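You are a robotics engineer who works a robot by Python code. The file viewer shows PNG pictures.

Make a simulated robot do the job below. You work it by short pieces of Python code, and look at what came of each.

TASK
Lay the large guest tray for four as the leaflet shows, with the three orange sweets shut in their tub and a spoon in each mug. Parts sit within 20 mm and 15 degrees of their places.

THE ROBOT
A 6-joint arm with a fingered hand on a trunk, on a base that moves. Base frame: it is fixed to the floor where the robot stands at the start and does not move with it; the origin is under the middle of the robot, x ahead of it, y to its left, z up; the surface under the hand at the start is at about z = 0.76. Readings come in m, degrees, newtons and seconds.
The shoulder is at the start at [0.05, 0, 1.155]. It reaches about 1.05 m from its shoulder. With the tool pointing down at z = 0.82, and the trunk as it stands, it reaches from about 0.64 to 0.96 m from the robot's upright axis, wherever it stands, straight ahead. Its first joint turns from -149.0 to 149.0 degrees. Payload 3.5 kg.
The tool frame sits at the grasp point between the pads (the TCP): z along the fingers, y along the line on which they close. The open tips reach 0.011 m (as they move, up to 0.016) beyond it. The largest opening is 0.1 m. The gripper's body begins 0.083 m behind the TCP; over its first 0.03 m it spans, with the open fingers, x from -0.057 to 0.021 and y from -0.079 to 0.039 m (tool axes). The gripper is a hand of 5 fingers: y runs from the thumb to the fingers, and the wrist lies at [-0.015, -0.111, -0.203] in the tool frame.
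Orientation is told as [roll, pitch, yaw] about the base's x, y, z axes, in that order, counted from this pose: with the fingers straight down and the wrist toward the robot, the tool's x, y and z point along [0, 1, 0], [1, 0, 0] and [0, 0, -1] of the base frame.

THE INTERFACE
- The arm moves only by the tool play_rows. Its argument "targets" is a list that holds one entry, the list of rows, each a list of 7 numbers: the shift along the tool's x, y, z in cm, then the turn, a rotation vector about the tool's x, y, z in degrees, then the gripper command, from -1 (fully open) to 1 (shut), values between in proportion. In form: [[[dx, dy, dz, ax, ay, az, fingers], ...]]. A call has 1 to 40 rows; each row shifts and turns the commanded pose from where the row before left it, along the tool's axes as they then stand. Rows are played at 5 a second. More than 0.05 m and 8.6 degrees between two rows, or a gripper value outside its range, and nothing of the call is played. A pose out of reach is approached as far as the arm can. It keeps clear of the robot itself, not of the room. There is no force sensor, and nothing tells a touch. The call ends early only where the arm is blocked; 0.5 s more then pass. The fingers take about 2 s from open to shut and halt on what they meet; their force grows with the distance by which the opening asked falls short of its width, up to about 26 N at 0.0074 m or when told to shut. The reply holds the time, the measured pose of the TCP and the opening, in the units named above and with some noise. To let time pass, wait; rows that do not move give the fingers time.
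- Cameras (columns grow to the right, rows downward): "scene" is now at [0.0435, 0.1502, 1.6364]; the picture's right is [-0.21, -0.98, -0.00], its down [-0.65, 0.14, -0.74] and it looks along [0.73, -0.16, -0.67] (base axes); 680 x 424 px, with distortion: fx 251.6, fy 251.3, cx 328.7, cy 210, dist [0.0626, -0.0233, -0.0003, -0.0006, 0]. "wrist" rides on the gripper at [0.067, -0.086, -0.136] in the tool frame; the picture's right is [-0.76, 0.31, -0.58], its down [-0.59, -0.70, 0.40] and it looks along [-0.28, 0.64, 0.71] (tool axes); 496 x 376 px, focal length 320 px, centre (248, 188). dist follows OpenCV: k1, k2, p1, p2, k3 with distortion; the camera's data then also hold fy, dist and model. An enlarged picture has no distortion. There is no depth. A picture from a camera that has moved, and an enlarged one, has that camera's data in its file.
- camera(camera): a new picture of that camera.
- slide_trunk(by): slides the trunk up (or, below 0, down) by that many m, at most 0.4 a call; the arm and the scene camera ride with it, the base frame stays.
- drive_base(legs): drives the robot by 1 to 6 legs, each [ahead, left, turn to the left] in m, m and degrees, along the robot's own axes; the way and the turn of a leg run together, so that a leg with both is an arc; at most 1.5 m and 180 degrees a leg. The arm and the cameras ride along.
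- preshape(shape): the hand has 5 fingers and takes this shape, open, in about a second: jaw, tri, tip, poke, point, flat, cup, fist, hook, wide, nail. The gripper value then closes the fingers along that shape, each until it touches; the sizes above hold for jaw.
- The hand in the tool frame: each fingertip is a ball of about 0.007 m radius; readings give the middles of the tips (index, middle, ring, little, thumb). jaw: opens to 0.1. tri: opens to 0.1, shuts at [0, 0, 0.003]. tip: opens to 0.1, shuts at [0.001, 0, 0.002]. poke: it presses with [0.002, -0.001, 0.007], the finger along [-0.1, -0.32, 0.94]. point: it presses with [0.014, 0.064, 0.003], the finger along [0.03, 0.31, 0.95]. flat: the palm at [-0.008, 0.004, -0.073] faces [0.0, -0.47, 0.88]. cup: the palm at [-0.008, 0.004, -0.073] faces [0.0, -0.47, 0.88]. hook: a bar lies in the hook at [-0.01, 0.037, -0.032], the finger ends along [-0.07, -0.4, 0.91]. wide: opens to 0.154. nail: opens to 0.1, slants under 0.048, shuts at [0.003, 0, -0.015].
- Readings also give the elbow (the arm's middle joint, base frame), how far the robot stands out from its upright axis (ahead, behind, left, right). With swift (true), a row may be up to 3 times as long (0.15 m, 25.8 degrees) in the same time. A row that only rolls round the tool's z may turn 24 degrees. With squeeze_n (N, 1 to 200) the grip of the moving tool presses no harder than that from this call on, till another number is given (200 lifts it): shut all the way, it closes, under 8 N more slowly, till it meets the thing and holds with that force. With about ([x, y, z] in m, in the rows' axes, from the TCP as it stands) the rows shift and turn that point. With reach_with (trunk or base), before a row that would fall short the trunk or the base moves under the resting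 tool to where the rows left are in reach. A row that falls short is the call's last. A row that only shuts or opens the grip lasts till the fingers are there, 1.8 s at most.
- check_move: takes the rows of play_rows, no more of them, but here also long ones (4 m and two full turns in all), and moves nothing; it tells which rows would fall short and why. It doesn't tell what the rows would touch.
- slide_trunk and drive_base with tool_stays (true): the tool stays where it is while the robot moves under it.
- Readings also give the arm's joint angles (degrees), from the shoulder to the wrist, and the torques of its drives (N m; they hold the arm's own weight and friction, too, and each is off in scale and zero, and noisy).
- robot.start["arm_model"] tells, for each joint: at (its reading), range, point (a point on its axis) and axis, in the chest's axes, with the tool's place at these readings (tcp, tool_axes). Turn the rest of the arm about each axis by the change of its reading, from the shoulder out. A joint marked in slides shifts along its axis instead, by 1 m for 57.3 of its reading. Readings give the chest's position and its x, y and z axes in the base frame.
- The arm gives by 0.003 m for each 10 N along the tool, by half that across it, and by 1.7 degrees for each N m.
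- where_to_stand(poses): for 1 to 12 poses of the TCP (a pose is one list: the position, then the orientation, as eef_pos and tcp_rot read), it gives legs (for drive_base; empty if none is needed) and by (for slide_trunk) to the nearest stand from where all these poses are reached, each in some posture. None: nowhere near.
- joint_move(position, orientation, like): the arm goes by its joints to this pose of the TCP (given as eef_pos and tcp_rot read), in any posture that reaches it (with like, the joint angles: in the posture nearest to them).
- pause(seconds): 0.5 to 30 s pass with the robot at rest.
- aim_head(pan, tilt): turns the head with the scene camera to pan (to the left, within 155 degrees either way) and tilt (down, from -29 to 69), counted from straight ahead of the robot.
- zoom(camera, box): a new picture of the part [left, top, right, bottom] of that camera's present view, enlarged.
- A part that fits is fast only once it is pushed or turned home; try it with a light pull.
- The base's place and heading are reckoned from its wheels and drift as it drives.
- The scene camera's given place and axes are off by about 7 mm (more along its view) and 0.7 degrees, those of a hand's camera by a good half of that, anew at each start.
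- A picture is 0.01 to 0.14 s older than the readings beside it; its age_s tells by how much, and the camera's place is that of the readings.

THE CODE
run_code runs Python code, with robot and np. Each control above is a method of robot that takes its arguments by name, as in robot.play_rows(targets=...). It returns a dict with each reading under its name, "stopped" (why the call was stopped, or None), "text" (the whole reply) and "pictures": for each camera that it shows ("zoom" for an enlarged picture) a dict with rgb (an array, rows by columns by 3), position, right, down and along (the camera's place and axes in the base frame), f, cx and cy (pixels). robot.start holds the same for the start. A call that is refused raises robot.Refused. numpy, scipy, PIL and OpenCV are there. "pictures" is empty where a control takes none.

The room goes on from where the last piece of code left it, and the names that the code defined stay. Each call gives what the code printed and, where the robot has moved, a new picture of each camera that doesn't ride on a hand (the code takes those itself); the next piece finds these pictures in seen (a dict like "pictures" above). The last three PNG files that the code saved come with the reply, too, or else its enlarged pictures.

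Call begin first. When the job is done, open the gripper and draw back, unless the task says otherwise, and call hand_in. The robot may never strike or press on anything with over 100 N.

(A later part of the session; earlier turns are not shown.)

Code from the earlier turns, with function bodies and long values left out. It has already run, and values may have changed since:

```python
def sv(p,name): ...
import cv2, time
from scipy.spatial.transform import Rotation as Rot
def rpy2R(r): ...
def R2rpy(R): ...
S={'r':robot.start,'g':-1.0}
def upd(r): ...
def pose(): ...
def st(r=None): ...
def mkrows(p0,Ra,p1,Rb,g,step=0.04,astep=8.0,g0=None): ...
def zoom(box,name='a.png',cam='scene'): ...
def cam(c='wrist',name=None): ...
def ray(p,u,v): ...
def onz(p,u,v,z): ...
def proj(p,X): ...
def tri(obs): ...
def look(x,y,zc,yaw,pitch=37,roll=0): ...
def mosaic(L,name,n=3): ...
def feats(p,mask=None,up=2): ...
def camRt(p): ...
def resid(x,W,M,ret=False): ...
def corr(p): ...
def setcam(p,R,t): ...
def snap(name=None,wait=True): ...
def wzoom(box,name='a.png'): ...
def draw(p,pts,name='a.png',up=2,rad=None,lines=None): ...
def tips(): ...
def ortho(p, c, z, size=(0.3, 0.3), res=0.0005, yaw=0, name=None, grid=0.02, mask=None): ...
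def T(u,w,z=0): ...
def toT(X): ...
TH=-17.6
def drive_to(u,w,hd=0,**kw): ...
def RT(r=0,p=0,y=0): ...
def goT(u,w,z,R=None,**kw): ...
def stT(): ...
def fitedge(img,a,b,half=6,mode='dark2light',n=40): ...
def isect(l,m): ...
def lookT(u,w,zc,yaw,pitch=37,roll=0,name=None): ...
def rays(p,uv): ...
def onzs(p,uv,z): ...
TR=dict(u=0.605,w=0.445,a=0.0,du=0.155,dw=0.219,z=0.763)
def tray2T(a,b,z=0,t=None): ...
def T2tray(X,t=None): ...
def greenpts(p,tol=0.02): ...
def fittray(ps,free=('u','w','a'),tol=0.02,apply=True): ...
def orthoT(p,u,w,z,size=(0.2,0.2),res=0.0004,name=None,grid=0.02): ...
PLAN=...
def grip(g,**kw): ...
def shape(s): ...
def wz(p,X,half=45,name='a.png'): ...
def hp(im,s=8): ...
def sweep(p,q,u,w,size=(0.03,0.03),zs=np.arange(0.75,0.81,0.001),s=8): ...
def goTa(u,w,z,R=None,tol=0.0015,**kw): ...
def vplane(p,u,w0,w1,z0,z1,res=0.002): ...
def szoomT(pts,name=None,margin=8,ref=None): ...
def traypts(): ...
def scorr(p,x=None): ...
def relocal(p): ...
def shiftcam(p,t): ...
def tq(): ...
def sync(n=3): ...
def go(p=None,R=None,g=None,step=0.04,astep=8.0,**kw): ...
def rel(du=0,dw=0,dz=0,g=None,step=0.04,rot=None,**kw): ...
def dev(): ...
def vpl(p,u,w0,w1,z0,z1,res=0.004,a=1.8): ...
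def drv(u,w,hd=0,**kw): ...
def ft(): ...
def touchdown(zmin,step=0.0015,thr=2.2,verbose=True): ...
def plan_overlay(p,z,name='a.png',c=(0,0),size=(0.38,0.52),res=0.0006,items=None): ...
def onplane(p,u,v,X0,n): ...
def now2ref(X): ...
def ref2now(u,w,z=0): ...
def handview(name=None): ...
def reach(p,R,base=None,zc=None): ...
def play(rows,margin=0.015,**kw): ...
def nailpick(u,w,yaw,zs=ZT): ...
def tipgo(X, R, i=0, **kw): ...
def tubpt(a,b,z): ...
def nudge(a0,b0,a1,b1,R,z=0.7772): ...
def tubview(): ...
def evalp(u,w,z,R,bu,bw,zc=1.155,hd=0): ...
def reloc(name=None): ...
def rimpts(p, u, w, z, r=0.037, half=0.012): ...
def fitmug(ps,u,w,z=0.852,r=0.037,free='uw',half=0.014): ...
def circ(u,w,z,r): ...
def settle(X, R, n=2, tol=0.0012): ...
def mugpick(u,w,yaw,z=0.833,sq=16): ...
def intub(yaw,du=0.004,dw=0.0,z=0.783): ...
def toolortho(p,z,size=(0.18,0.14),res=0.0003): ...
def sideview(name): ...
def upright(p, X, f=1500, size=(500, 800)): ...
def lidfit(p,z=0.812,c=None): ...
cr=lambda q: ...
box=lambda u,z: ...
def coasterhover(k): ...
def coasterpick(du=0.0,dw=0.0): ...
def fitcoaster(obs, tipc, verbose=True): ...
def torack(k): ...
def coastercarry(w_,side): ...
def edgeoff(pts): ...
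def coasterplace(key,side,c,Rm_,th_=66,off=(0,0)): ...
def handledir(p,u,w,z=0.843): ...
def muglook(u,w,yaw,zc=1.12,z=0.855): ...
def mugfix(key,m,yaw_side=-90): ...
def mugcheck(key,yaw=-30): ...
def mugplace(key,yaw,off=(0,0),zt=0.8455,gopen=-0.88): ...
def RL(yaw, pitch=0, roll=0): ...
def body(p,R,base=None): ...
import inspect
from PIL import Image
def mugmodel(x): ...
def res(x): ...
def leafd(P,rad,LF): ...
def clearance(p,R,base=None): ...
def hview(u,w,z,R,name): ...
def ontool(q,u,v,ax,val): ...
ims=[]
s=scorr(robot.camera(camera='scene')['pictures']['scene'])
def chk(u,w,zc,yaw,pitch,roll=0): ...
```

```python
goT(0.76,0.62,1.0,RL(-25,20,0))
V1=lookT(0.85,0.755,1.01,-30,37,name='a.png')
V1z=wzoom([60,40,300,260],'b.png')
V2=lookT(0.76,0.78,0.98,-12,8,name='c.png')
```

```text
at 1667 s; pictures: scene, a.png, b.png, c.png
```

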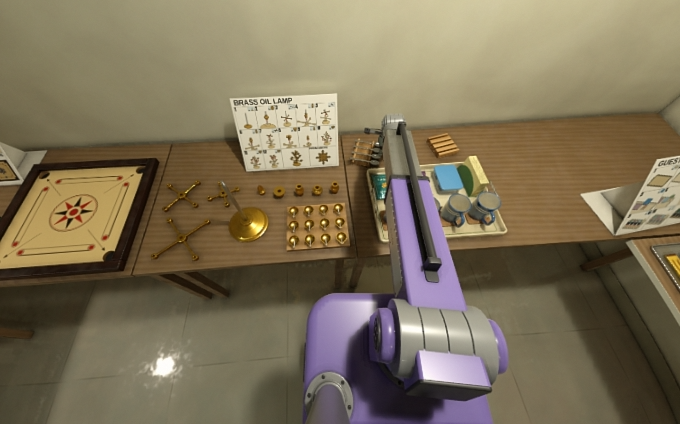

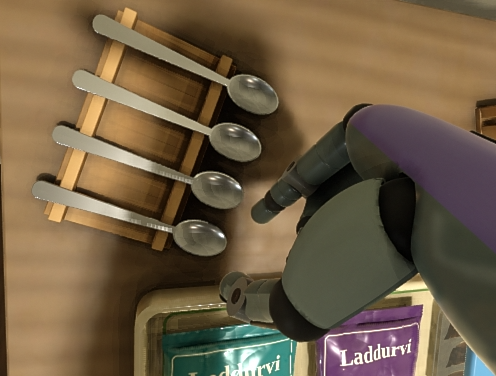

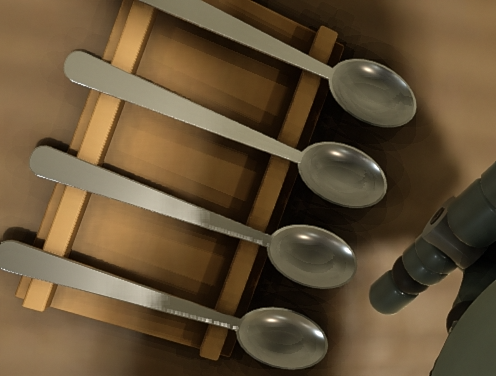

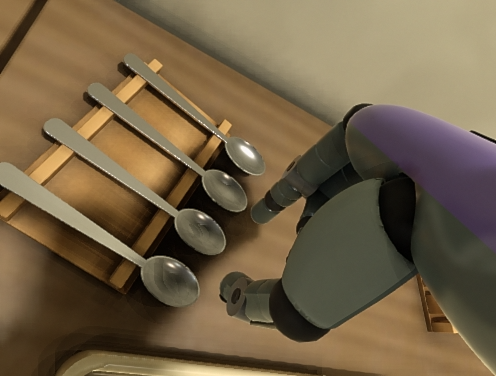

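```python
for nm,a,b in [('tip4',(93,21),(125,56)),('tip2',(52,133),(44,123)),('tip3',(71,77),(88,86)),('neck1',(172,229),(143,263)),('neck2',(191,181),(177,214)),('neck3',(210,131),(203,174)),('bowltip1',(226,244),(197,299)),('bowltip2',(243,196),(223,250)),('rail far',(131,10),(157,60))]:
    X,e=tri([(V1,*a),(V2,*b)]); print(nm,toT(X),e)
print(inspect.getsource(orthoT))
orthoT(V1,0.855,0.755,0.778,0.2,0.0002,'a.png',0.02)
orthoT(V2,0.855,0.755,0.778,0.2,0.0002,'b.png',0.02);
```

```text
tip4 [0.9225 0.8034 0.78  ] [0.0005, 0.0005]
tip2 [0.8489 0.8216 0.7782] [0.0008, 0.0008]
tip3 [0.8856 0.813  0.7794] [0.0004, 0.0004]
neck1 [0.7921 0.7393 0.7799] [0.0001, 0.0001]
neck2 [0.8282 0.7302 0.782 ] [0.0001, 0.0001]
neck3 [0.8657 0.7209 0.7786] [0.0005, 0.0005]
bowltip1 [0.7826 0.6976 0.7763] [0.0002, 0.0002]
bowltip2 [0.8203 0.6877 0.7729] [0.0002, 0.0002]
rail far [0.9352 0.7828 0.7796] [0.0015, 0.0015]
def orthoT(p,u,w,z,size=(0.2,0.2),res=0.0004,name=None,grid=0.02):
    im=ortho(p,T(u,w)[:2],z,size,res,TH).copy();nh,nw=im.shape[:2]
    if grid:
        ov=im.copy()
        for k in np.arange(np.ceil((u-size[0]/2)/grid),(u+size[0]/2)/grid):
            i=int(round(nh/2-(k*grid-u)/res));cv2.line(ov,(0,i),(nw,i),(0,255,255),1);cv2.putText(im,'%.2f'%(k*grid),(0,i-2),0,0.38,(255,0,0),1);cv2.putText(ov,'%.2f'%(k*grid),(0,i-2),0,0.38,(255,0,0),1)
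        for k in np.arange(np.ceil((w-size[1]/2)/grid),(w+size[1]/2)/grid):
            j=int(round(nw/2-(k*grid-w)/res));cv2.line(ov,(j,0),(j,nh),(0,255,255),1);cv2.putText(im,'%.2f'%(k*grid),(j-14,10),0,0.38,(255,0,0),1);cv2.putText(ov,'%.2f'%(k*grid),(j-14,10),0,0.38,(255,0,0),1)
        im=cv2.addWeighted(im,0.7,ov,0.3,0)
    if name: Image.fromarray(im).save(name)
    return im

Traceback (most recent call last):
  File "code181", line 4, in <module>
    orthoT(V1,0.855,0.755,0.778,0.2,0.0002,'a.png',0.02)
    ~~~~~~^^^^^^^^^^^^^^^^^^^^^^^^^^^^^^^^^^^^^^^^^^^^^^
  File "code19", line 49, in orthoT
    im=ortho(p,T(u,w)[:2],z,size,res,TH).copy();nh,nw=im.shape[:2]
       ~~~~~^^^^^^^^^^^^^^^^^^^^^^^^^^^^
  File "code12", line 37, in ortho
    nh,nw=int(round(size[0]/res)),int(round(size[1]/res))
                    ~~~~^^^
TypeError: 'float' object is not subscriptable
at 1667 s; pictures: none, as the robot has not moved
```

```python
orthoT(V1,0.855,0.76,0.780,(0.19,0.19),0.0002,'a.png',0.02)
orthoT(V2,0.855,0.76,0.780,(0.19,0.19),0.0002,'b.png',0.02);
```

```text
at 1667 s; pictures: a.png, b.png
```

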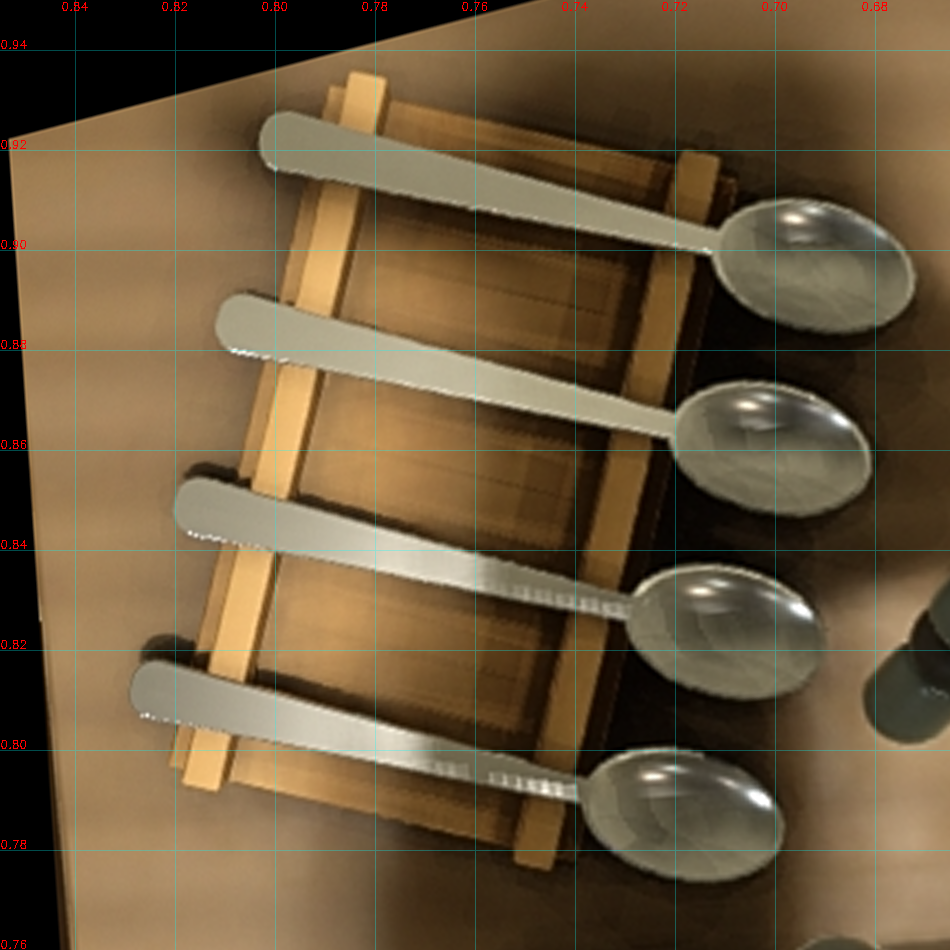

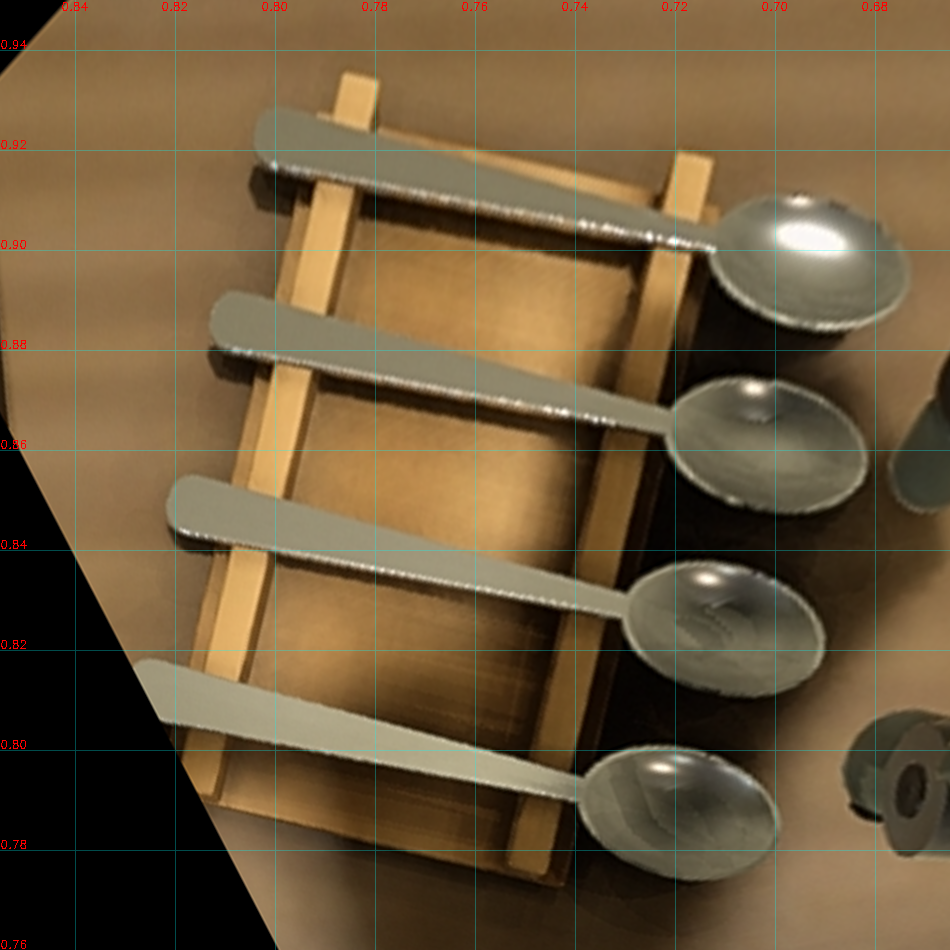

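```python
def px2T(x,y,c=(0.855,0.76),n=950,res=0.0002): return np.array([c[0]-(y-n/2)*res,c[1]-(x-n/2)*res])
SPN=[(px2T(129,686),px2T(781,827)),(px2T(171,502),px2T(825,644)),(px2T(214,319),px2T(869,463)),(px2T(257,137),px2T(912,278))]
for A,B in SPN:
    d=(B-A)/np.linalg.norm(B-A); G=A+0.008*d; yaw=np.degrees(np.arctan2(d[1],d[0]))+90
    print(A,B,round(np.linalg.norm(B-A),4),round(yaw,1))
    for al in [0,5,10,15,20]:
        R=RL(yaw,0,-al); print('  ',al,[(reach(T(*G,z),R),clearance(T(*G,z),R)) for z in (0.78,0.84)])
for k in ['c1','c2','c3','c4']:
    X=tray2T(PLAN[k][0]+0.043,PLAN[k][1]); print(k,X,[evalp(X[0],X[1],z,RL(TR['a']-90,0,45),*b,1.212)[0] for b in [(0,0.74),(-0.15,0.74),(-0.12,0.5)] for z in (0.88,0.99)])
```

```text
[0.8128 0.8292] [0.7846 0.6988] 0.1334 -12.2
   0 [((0.697, 37.2), (0.038, 0.114)), ((0.68, 41.7), (0.044, 0.114))]
   5 [((0.703, 40.1), (0.037, 0.112)), ((0.686, 44.4), (0.044, 0.112))]
   10 [((0.71, 43.2), (0.034, 0.109)), ((0.693, 47.3), (0.044, 0.109))]
   15 [((0.717, 46.4), (0.028, 0.107)), ((0.7, 50.2), (0.038, 0.107))]
   20 [((0.725, 49.7), (0.021, 0.105)), ((0.708, 53.2), (0.032, 0.105))]
[0.8496 0.8208] [0.8212 0.69  ] 0.1338 -12.3
   0 [((0.731, 37.7), (0.035, 0.078)), ((0.714, 42.1), (0.047, 0.078))]
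   5 [((0.736, 40.5), (0.035, 0.076)), ((0.72, 44.6), (0.047, 0.076))]
   10 [((0.743, 43.4), (0.031, 0.074)), ((0.726, 47.3), (0.045, 0.074))]
   15 [((0.75, 46.4), (0.022, 0.072)), ((0.734, 50.1), (0.038, 0.072))]
   20 [((0.758, 49.5), (0.014, 0.07)), ((0.741, 52.9), (0.031, 0.07))]
[0.8862 0.8122] [0.8574 0.6812] 0.1341 -12.4
   0 [((0.765, 38.3), (0.032, 0.042)), ((0.749, 42.5), (0.047, 0.042))]
   5 [((0.77, 40.9), (0.026, 0.04)), ((0.754, 44.9), (0.047, 0.04))]
   10 [((0.776, 43.6), (0.019, 0.038)), ((0.761, 47.4), (0.042, 0.038))]
   15 [((0.783, 46.5), (0.012, 0.036)), ((0.767, 50.1), (0.034, 0.036))]
   20 [((0.79, 49.4), (0.005, 0.034)), ((0.775, 52.7), (0.025, 0.034))]
[0.9226 0.8036] [0.8944 0.6726] 0.134 -12.1
   0 [((0.799, 38.7), (0.004, 0.007)), ((0.784, 42.7), (0.034, 0.007))]
   5 [((0.804, 41.1), (-0.004, 0.005)), ((0.789, 45.0), (0.027, 0.005))]
   10 [((0.809, 43.7), (-0.011, 0.003)), ((0.794, 47.3), (0.02, 0.003))]
   15 [((0.816, 46.4), (-0.018, 0.001)), ((0.801, 49.8), (0.013, 0.001))]
   20 [((0.823, 49.1), (-0.019, -0.001)), ((0.808, 52.4), (0.006, -0.001))]
c1 [0.543  0.6696 0.    ] [(0.386, 38.3), (0.342, 45.3), (0.52, 40.4), (0.488, 46.9), (0.559, 63.8), (0.529, 69.6)]
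c2 [0.5538 0.5579 0.    ] [(0.404, 23.4), (0.362, 31.7), (0.536, 30.2), (0.506, 37.5), (0.524, 53.2), (0.493, 59.3)]
c3 [0.5646 0.4468 0.    ] [(0.449, 13.2), (0.413, 24.5), (0.574, 22.5), (0.546, 30.9), (0.513, 42.0), (0.481, 48.5)]
c4 [0.5754 0.3351 0.    ] [(0.516, 11.8), (0.484, 23.8), (0.63, 18.4), (0.605, 27.6), (0.526, 31.5), (0.495, 38.6)]
at 1667 s; pictures: none, as the robot has not moved
```

```python
grip(0.58); upd(robot.pause(seconds=0.5)); print(ft(),S['r']['opening'])
F=np.array(S['r']['fingertips']); mid=(F[0]+F[4])/2; print(mid)
def spoonpose(A,B,g=0.0075,al=10):
    d=(B-A)/np.linalg.norm(B-A); G=A+g*d; yaw=np.degrees(np.arctan2(d[1],d[0]))+90
    return G,RL(yaw,0,-al),d
def outline(A,B,z=0.780):
    d=(B-A)/np.linalg.norm(B-A); n=np.array([-d[1],d[0]])
    P=[(0.092,0.0025)]+[(0.006-0.006*np.sin(t),0.006*np.cos(t)) for t in np.linspace(0,np.pi,13)]+[(0.092,-0.0025)]+[(0.113-0.021*np.cos(t),-0.013*np.sin(t)) for t in np.linspace(0.2,2*np.pi-0.2,30)]
    return [T(*(A+s*d+t*n),z) for s,t in P]
A,B=SPN[0]; G,Rp,d=spoonpose(A,B)
S['tipoff']=mid
tipgo([*G,0.86],Rp,step=0.025); tipgo([*G,0.805],Rp,step=0.012); settle(T(*G,0.80)-Rp@mid,Rp)
H1=snap(); draw(H1,tips()[[0,4]],'a.png',2,rad=0.007,lines=[outline(*s) for s in SPN]); print(dev(),stT())
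```

```text
[[1, 17, 3], [-9, -12, -32], [-24, -16, -41], [-34, -16, -49], [0, -18, 3]] 0.0251
[ 0.0005 -0.0008  0.0032]
T [0.8113 0.8224 0.8034] rpy [ -9.9  -0.2 -12.3] open 0.0256 J [-9.7, 72.9, 0.0, 12.5, -30.9, -44.6, 36.5] stop None t 1673.4
[-0.7  0.6  0.1] None
at 1673 s; pictures: scene, a.png
```

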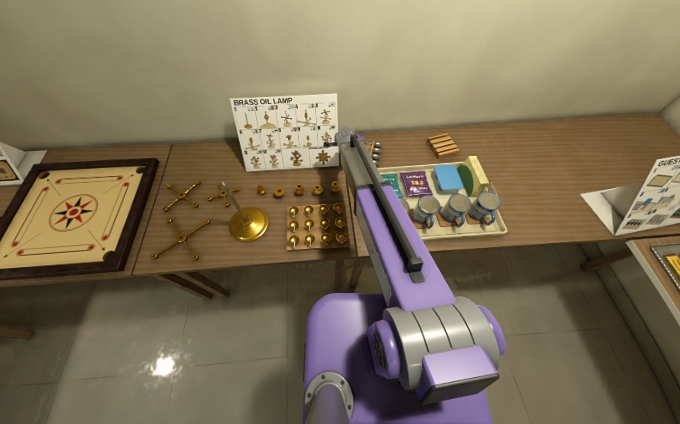

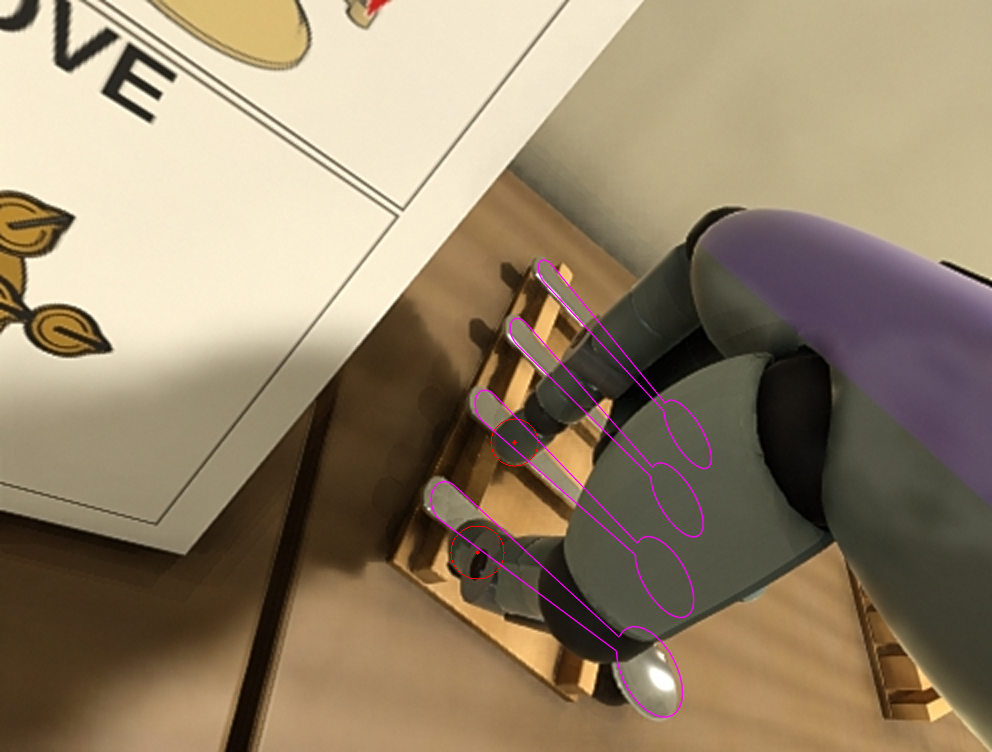

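```python
Hz=wz(H1,T(*G,0.785),45,None)
draw(Hz,tips()[[0,4]],'a.png',2,rad=0.007,lines=[outline(*s) for s in SPN[:2]]+[outline(*s,z=0.778) for s in SPN[:0]]);
ims=[orthoT(Hz,0.83,0.815,z,(0.07,0.05),0.0001,None,0.01) for z in (0.780,0.7785)]+[orthoT(V1,0.83,0.815,0.780,(0.07,0.05),0.0001,None,0.01)]
Image.fromarray(np.hstack(ims)).save('b.png')
```

```text
Traceback (most recent call last):
  File "code21", line 7, in wz
    return wzoom([u-half,v-h,u+half,v+h],name)
  File "code12", line 16, in wzoom
    p=corr(zoom(box,name,'wrist')); p['tp'],p['tR']=pose(); return p
           ~~~~^^^^^^^^^^^^^^^^^^
  File "code2", line 47, in zoom
    p=robot.zoom(camera=cam,box=[int(b) for b in box])['pictures']['zoom']; sv(p,name); return p
                                                                            ~~^^^^^^^^
  File "code1", line 5, in sv
    Image.fromarray(p['rgb']).save(name)
    ~~~~~~~~~~~~~~~~~~~~~~~~~~~~~~^^^^^^
ValueError: unknown file extension:
at 1673 s; pictures: 1995_zoom.png
```

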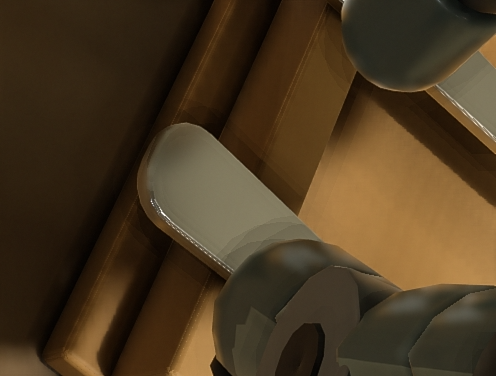

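```python
Hz=wz(H1,T(*G,0.785),45,'c.png')
draw(Hz,tips()[[0,4]],'a.png',2,rad=0.007,lines=[outline(*s) for s in SPN[:2]]);
ims=[orthoT(Hz,0.82,0.815,z,(0.06,0.05),0.0001,None,0.01) for z in (0.780,0.7785)]+[orthoT(V1,0.82,0.815,0.780,(0.06,0.05),0.0001,None,0.01)]
Image.fromarray(np.hstack(ims)).save('b.png')
```

```text
at 1673 s; pictures: c.png, a.png, b.png
```

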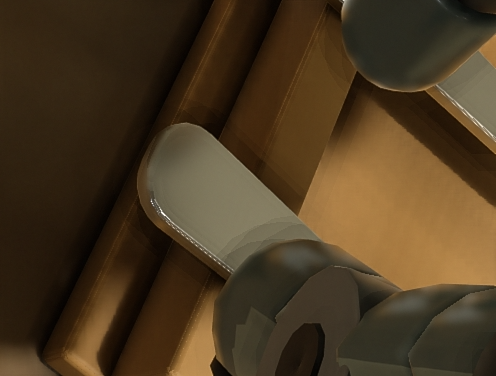

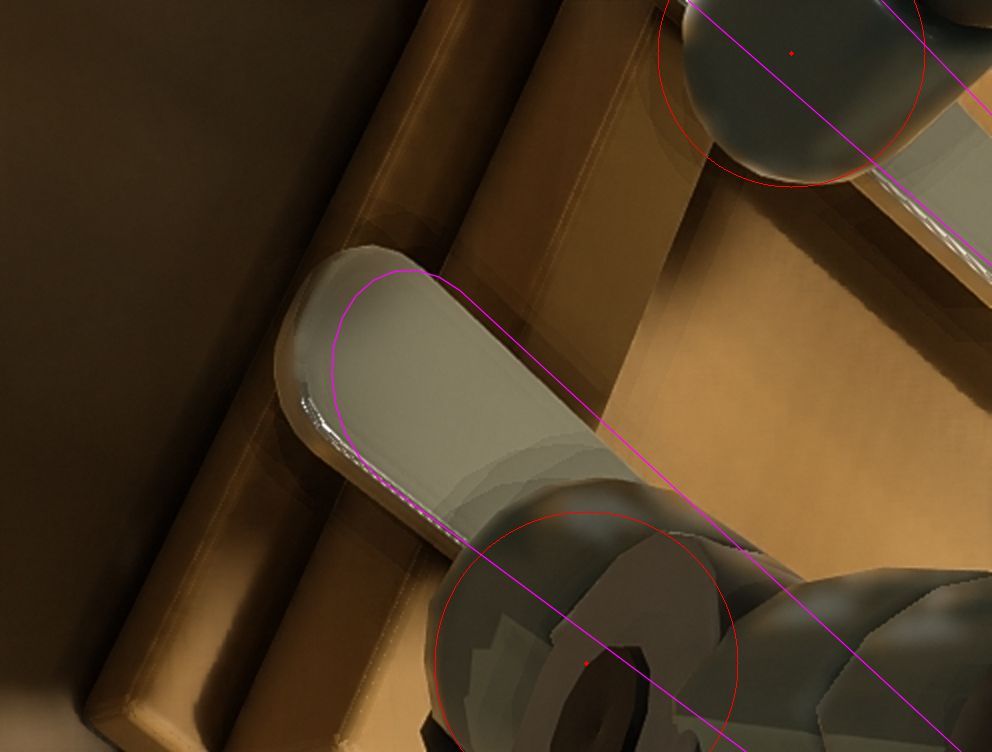

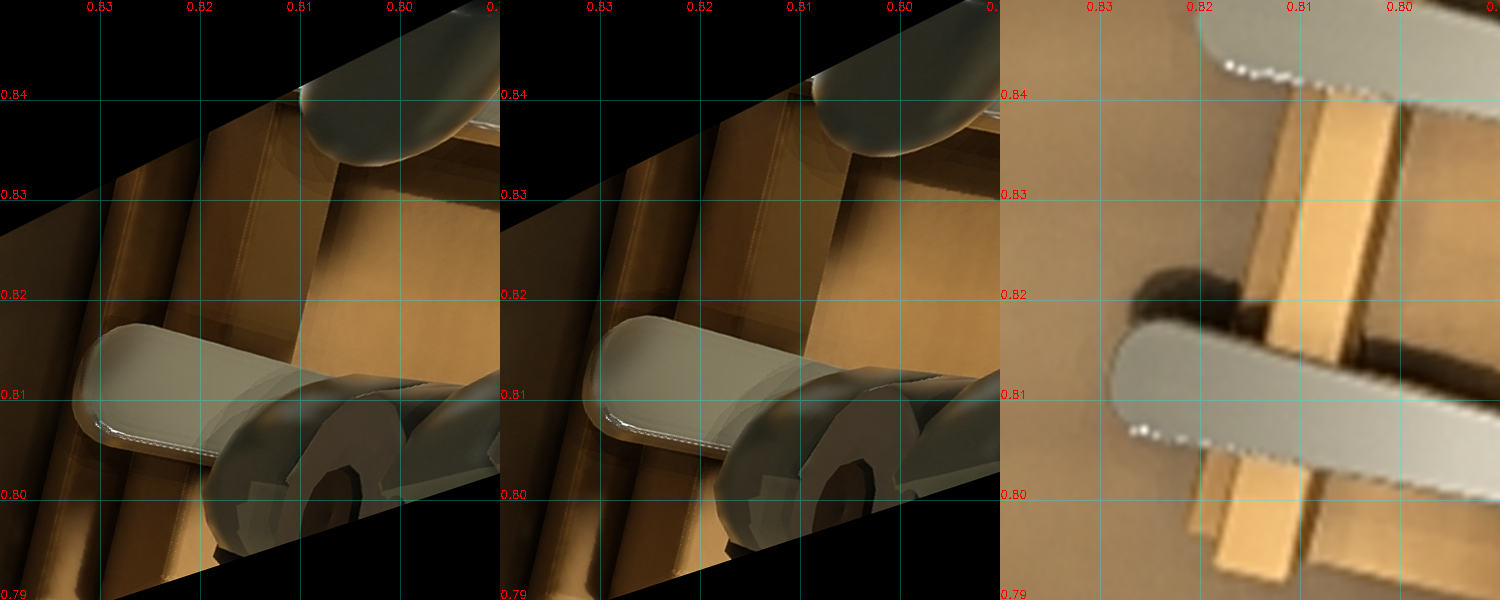

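```python
A=A+[0,0.0007];B=B+[0,0.0007]
G,Rp,d=spoonpose(A,B,0.0085)
tipgo([*G,0.790],Rp,step=0.004); settle(T(*G,0.789)-Rp@mid,Rp,tol=0.0007); print(dev(),tq()[1])
tipgo([*G,0.777],Rp,step=0.003); upd(robot.pause(seconds=0.5)); print(dev(),tq()[1],toT(tips()[[0,4]]))
h=snap(); a=wz(h,T(*G,0.777),60,'c.png')
grip(1,squeeze_n=14); print(ft(),S['r']['opening'])
h=snap('a.png'); b=wz(h,T(*G,0.777),60,'c.png'); print(ft(),S['r']['opening'],toT(tips()[[0,4]]))
mosaic([a,b],'b.png',2)
```

```text
[ 0.6 -0.5  0.2] 16.64
[ 0.6 -0.3 -0.5] 15.62 [[0.8299 0.8167 0.775 ]
 [0.7903 0.8256 0.7757]]
[[1, 15, 4], [-10, -11, -34], [-24, -18, -41], [-33, -15, -49], [1, -9, 3]] 0.0092
[[1, 14, 4], [-10, -14, -38], [-24, -18, -47], [-30, -17, -56], [0, -9, 2]] 0.0149 [[0.826  0.8186 0.7758]
 [0.8038 0.8227 0.7778]]
at 1682 s; pictures: scene, a.png, c.png, b.png
```

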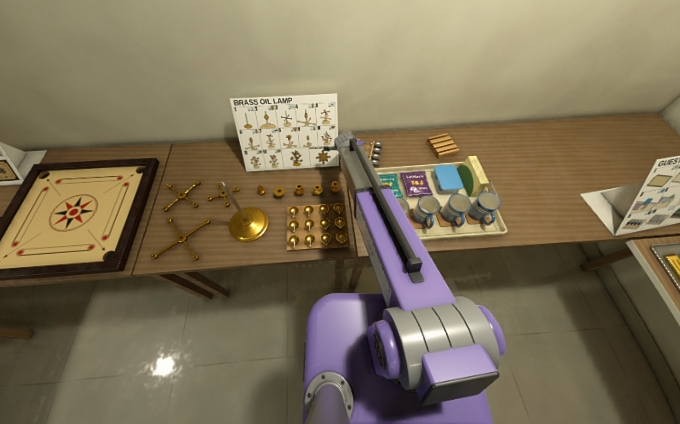

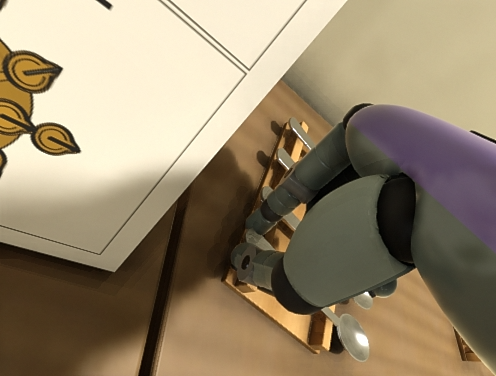

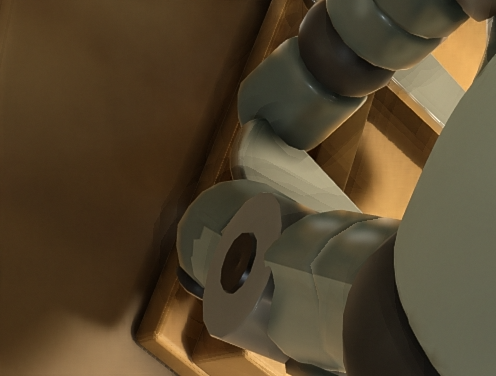

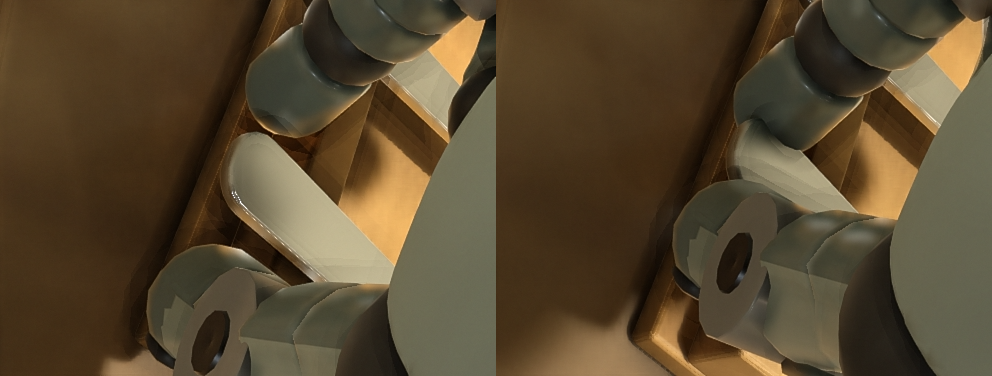

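```python
h0=h
rel(dz=0.008,step=0.002); h1=snap(); print(ft(),S['r']['opening'])
rel(dz=0.012,step=0.003); h2=snap(); print(ft(),S['r']['opening'])
ims=[cv2.resize(x['rgb'][170:376,200:420],None,fx=2,fy=2,interpolation=cv2.INTER_CUBIC) for x in (h0,h1,h2)]
Image.fromarray(np.hstack(ims)).save('a.png')
```

```text
[[1, 14, 4], [-8, -14, -49], [-22, -20, -54], [-32, -17, -63], [0, -8, 3]] 0.0143
[[1, 14, 4], [-8, -14, -49], [-22, -20, -54], [-32, -17, -63], [0, -8, 3]] 0.0142
at 1686 s; pictures: scene, a.png
```

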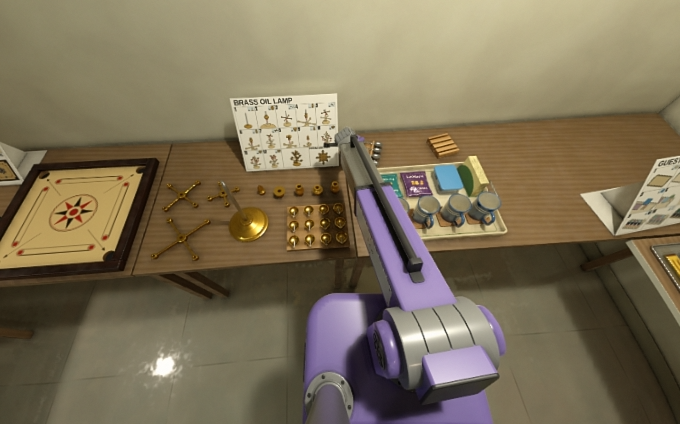

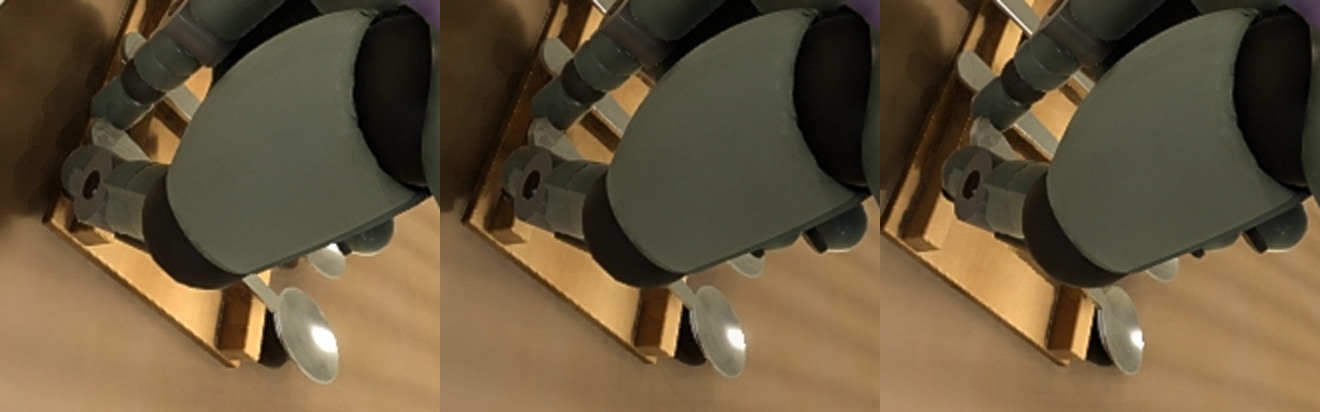

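```python
def arc(A,d,R,ths,mid,stip=0.134,Lh=0.1255,z0=0.762):
    p0,Ra=S['c']; rows=[]
    for th in ths:
        t=np.radians(th); X=T(*(A+(stip-Lh*np.cos(t))*d),z0+Lh*np.sin(t))-R@mid
        rows+=mkrows(p0,Ra,X,R,S['g'],0.02,8); p0,Ra=X,R
    return play(rows)
arc(A,d,Rp,np.arange(20,46,3),mid); h1=snap(); print(ft(),S['r']['opening'])
arc(A,d,Rp,np.arange(47,72,3),mid); h2=snap(); print(ft(),S['r']['opening'])
mosaic([h1,h2],'a.png',2)
```

```text
[[1, 14, 4], [-8, -14, -49], [-22, -20, -54], [-32, -17, -63], [0, -8, 3]] 0.0142
[[1, 14, 4], [-8, -14, -49], [-22, -20, -54], [-32, -17, -63], [0, -8, 3]] 0.0143
at 1691 s; pictures: scene, a.png
```

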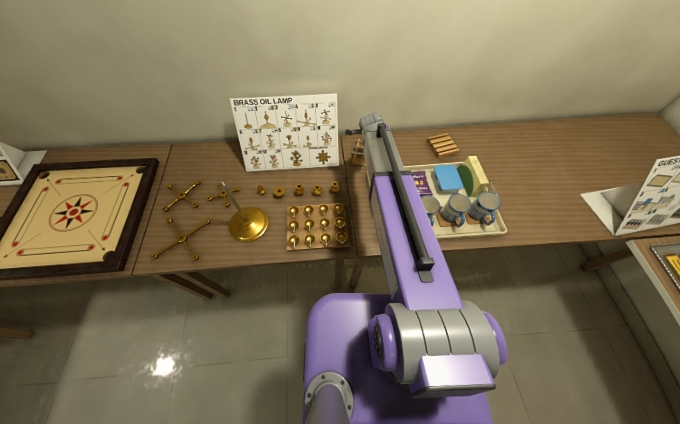

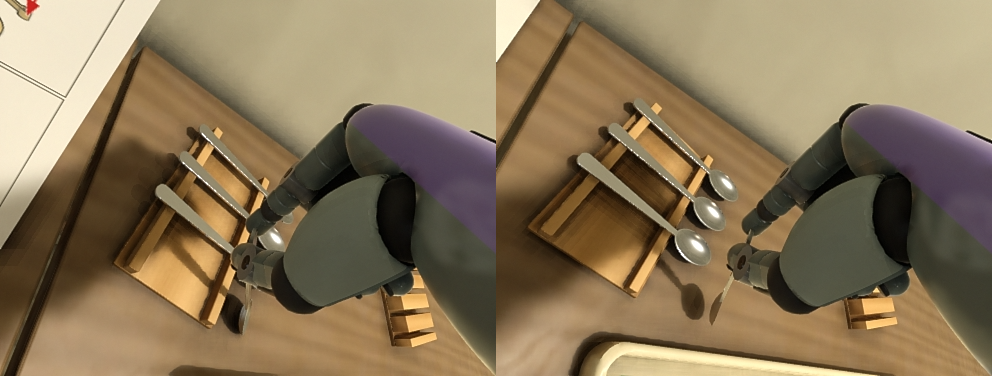

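```python
def pinch():
    F=np.array(S['r']['fingertips']); return (F[0]+F[4])/2
def hang(p,uv,Lh=0.1255):
    c=p['tp']+p['tR']@pinch(); o,dd=ray(p,*uv); dd=dd/np.linalg.norm(dd); b=dd@(c-o); disc=b*b-((c-o)@(c-o)-Lh*Lh)
    X=o+dd*(b+np.sqrt(disc)); v=(X-c)/Lh; vt=p['tR'].T@v
    print('tip',toT(X),'dir tool',vt,'in-hand angle',round(np.degrees(np.arctan2(vt[2],-vt[0])),1),'theta',round(np.degrees(np.arcsin(-v[2])),1)); return vt
hang(h1,(242,334)); hang(h2,(712-496,324))
rel(dz=0.04,step=0.006); h3=snap('a.png'); z=wzoom([160,220,320,340],'b.png'); print(stT())
```

```text
tip [0.7793 0.7023 0.7614] dir tool [-0.5786 -0.0796  0.8117] in-hand angle 54.5 theta 44.5
tip [0.7718 0.671  0.7789] dir tool [-0.4318 -0.0775  0.8986] in-hand angle 64.3 theta 54.3
T [0.7941 0.7389 0.9235] rpy [ -9.8  -0.2 -12.3] open 0.0143 J [-2.6, 82.5, 0.0, 9.4, -22.7, -50.0, 22.3] stop None t 1693.6
None
at 1694 s; pictures: scene, a.png, b.png
```

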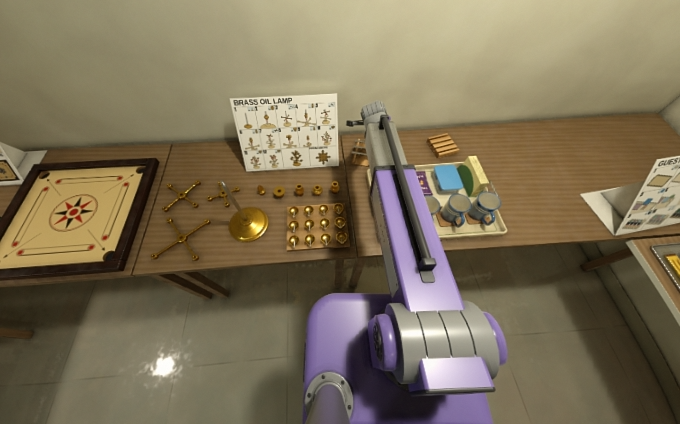

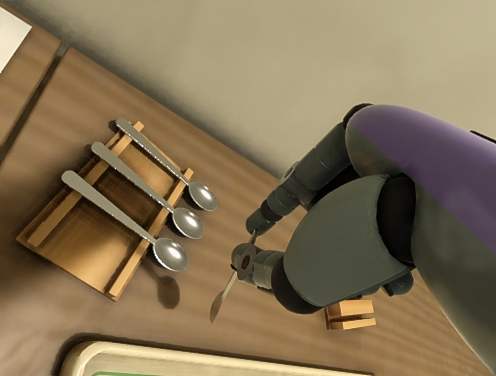

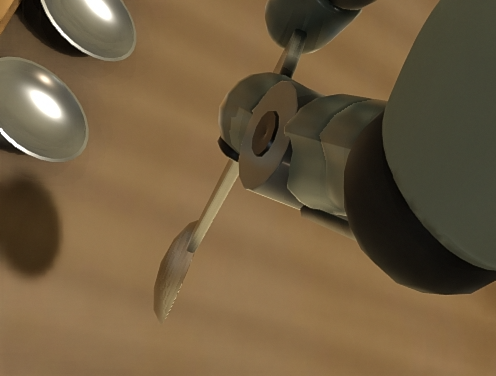

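```python
MO={'c1':(0.0021,-0.0007),'c2':(0.0012,-0.0021),'c3':(-0.0028,-0.0037),'c4':(-0.0001,0.001)}
def mugxy(k): return tray2T(PLAN[k][0]+MO[k][0],PLAN[k][1]+MO[k][1])[:2]
rel(dz=0.09,step=0.015)
mc=mugxy('c4'); Rm=RL(TR['a']-90,0,0)
goT(0.70,0.55,1.03,RL(-45,0,-5),step=0.015,astep=4)
goT(mc[0]+0.03,mc[1],1.02,Rm,step=0.015,astep=4)
h=snap(); draw(h,None,'a.png',2,lines=[circ(*mc,0.867,0.0376)]); z=wzoom([160,220,320,340],'b.png'); print(stT(),ft())
sz=scorr(szoomT([(mc[0]+a,mc[1]+b,c) for a in (-.06,.08) for b in (-.06,.06) for c in (0.8,1.05)],'c.png'))
```

```text
T [0.5625 0.3327 1.0196] rpy [ -0.1   0.2 -84.4] open 0.0143 J [32.5, 91.1, 0.0, 5.3, -30.8, -69.7, 58.0] stop None t 1703.7
None [[1, 14, 4], [-8, -14, -49], [-22, -20, -54], [-32, -17, -63], [0, -8, 3]]
at 1704 s; pictures: scene, a.png, b.png, c.png
```

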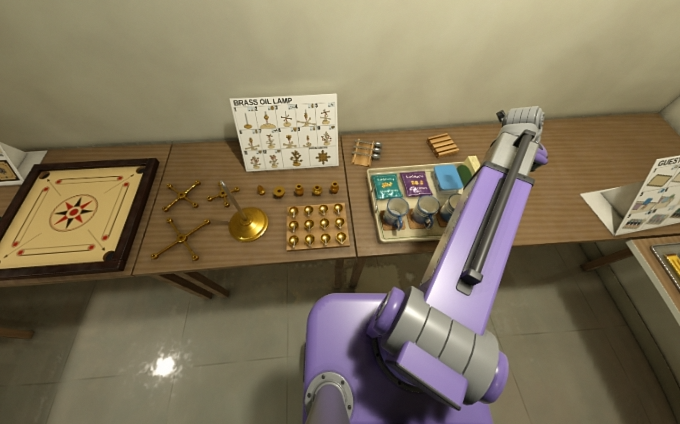

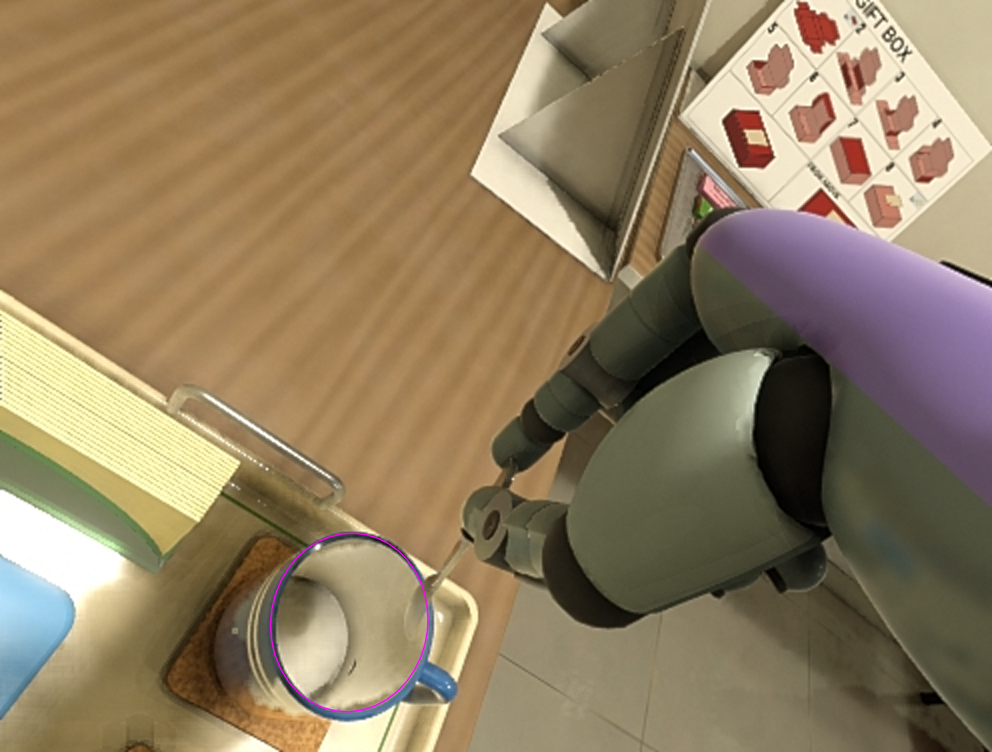

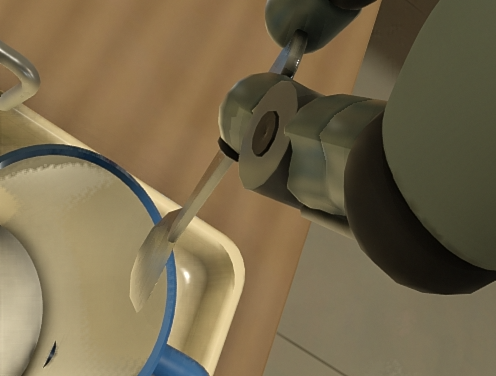

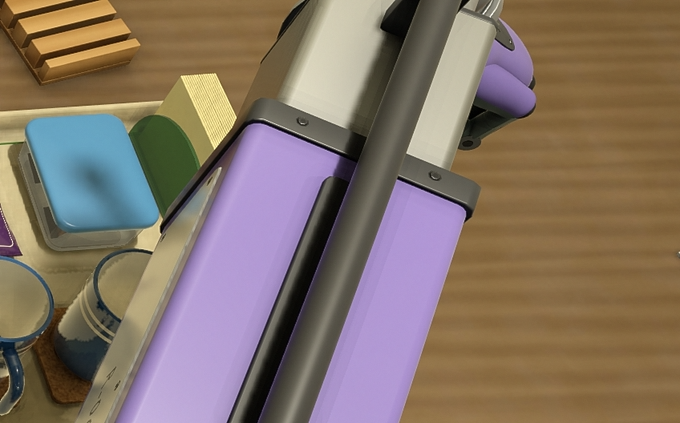

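```python
vt=hang(z,(137,313))
m=fitmug([h],mc[0],mc[1],0.867,0.0376,half=0.006)
zz=wz(h,T(*mc,0.82),70,'c.png')
draw(zz,None,'a.png',2,lines=[circ(m[0],m[1],0.867,0.0376),circ(m[0],m[1],0.777,0.0376)]);
```

```text
tip [0.5172 0.3381 0.9   ] dir tool [-0.3591 -0.0975  0.9282] in-hand angle 68.9 theta 68.0
mug [0.5313 0.3323 0.867  0.0376] [47] med 0.00017
at 1704 s; pictures: c.png, a.png
```

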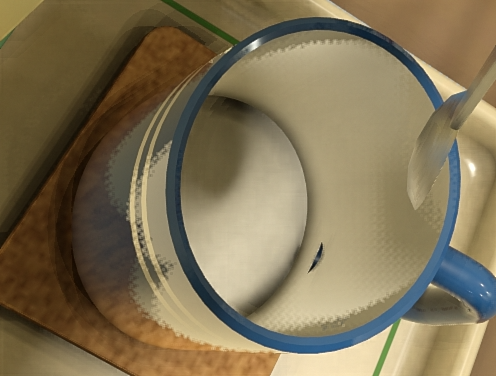

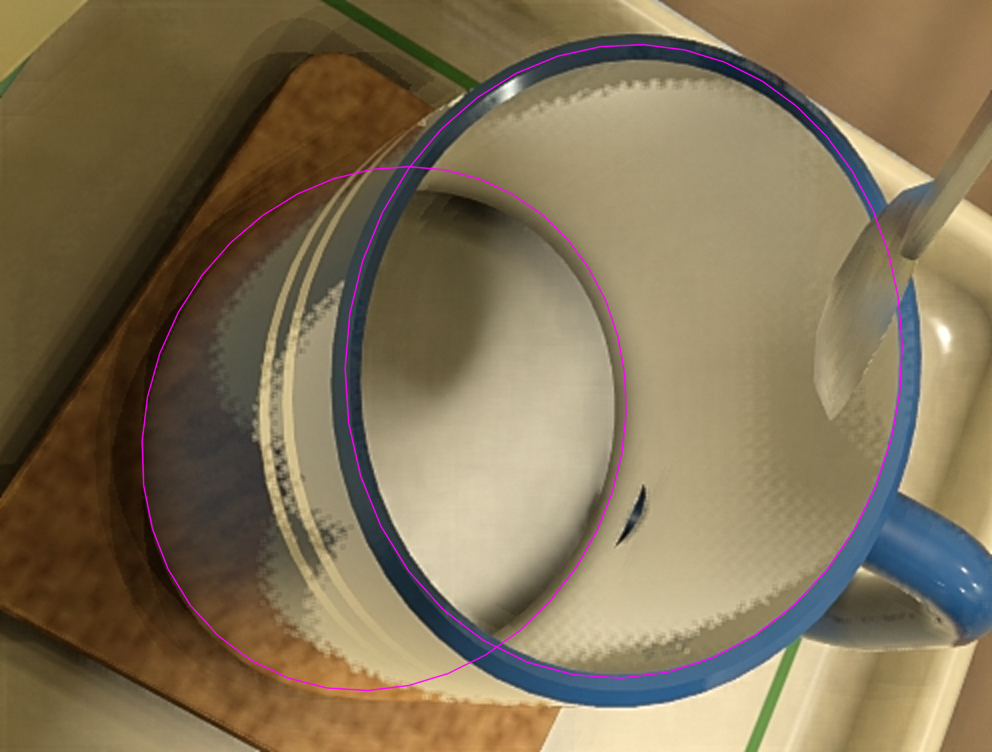

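```python
def alignR(R,vt,v):
    a=R@vt; ax=np.cross(a,v); s=np.linalg.norm(ax)
    return R if s<1e-9 else Rot.from_rotvec(ax/s*np.arctan2(s,a@v)).as_matrix()@R
def spoontarget(mc,vt,atip,ztip,th,Lh=0.1255,pin=None):
    ah=np.array([np.cos(np.radians(TR['a'])),np.sin(np.radians(TR['a']))]); t=np.radians(th)
    v=T(*(-np.cos(t)*ah),-np.sin(t)); R=alignR(RL(TR['a']-90,0,0),vt,v)
    X=T(*(np.array(mc)+atip*ah),ztip)-Lh*v
    return X-R@(pinch() if pin is None else pin),R
mc=np.array([m[0],m[1]+0.001]); pin=pinch()
go(*spoontarget(mc,vt,-0.018,0.895,68,pin=pin),step=0.005,astep=2)
settle(*spoontarget(mc,vt,-0.018,0.885,68,pin=pin),n=1); h1=snap()
go(*spoontarget(mc,vt,-0.020,0.83,68,pin=pin),step=0.006); h2=snap()
go(*spoontarget(mc,vt,-0.021,0.79,66,pin=pin),step=0.005); h3=snap(); print(stT(),dev())
mosaic([h1,h2,h3],'a.png',3); z=wzoom([160,220,320,340],'b.png')
```

```text
T [0.5595 0.3397 0.9078] rpy [ -3.   -4.9 -82.2] open 0.0143 J [30.3, 78.9, 0.0, 5.1, -40.3, -59.5, 66.9] stop None t 1712.9
None [-0.9  0.5  0.2]
at 1713 s; pictures: scene, a.png, b.png
```

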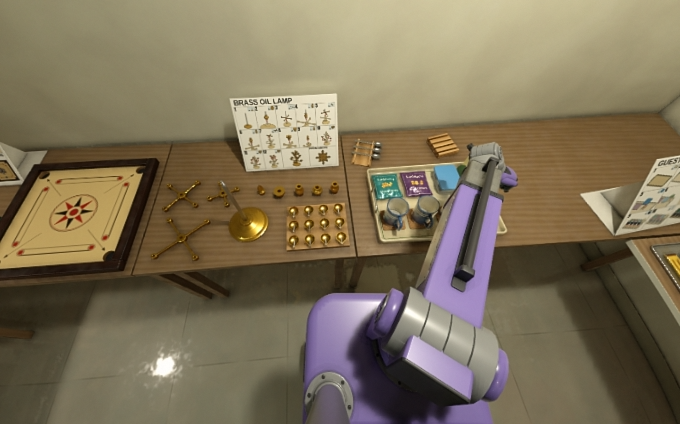

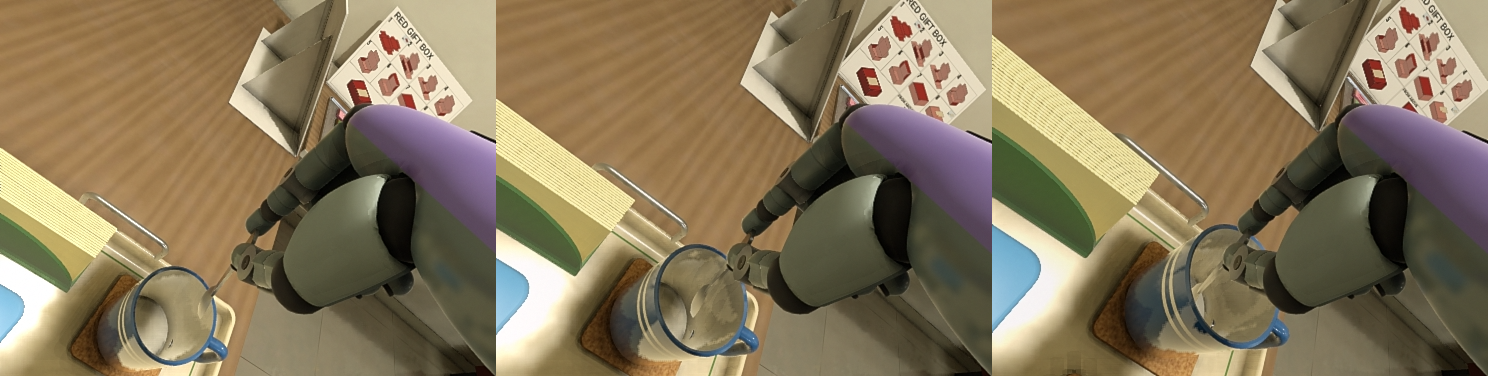

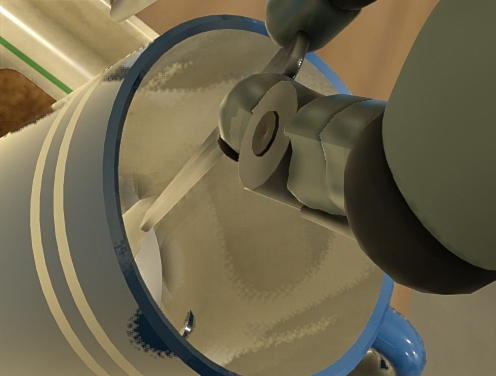

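```python
print('before'); hang(z,(172,240),0.0835)
print('now'); vt2=hang(z,(146,230),0.0835)
c=z['tp']+z['tR']@pin; tip=toT(c+0.1255*z['tR']@vt2); print(tip,T2tray(tip[:2])-T2tray(mc),T2tray(toT(c)[:2])-T2tray(mc),toT(c))
```

```text
before
tip [0.527  0.3327 0.8284] dir tool [-0.3544 -0.0849  0.9312] in-hand angle 69.2 theta 66.3
now
tip [0.5331 0.3338 0.826 ] dir tool [-0.2788 -0.0902  0.9561] in-hand angle 73.7 theta 70.8
[0.5194 0.3323 0.7863] [-0.012   0.0002] [0.0292 0.0006] [0.5604 0.3367 0.9048]
at 1713 s; pictures: none, as the robot has not moved
```

```python
vt=vt2
go(*spoontarget(mc,vt,-0.027,0.782,62,pin=pin),step=0.004,astep=2.5)
go(*spoontarget(mc,vt,-0.028,0.776,59,pin=pin),step=0.002,astep=1.5)
h1=snap('a.png'); z=wzoom([160,200,320,320],'b.png'); print(stT(),dev(),ft())
c=toT(z['tp']+z['tR']@pin); print(T2tray(c[:2])-T2tray(mc),c)
```

```text
T [0.5665 0.3403 0.8866] rpy [-14.9  -3.9 -81.3] open 0.0001 J [28.0, 77.6, 0.0, 7.6, -44.2, -68.3, 63.3] stop None t 1716.2
None [-1.   0.5 -0. ] [[2, 9, 3], [-8, -14, -49], [-22, -20, -54], [-32, -17, -63], [1, -7, 3]]
[0.0357 0.0006] [0.5668 0.3373 0.8835]
at 1716 s; pictures: scene, a.png, b.png
```

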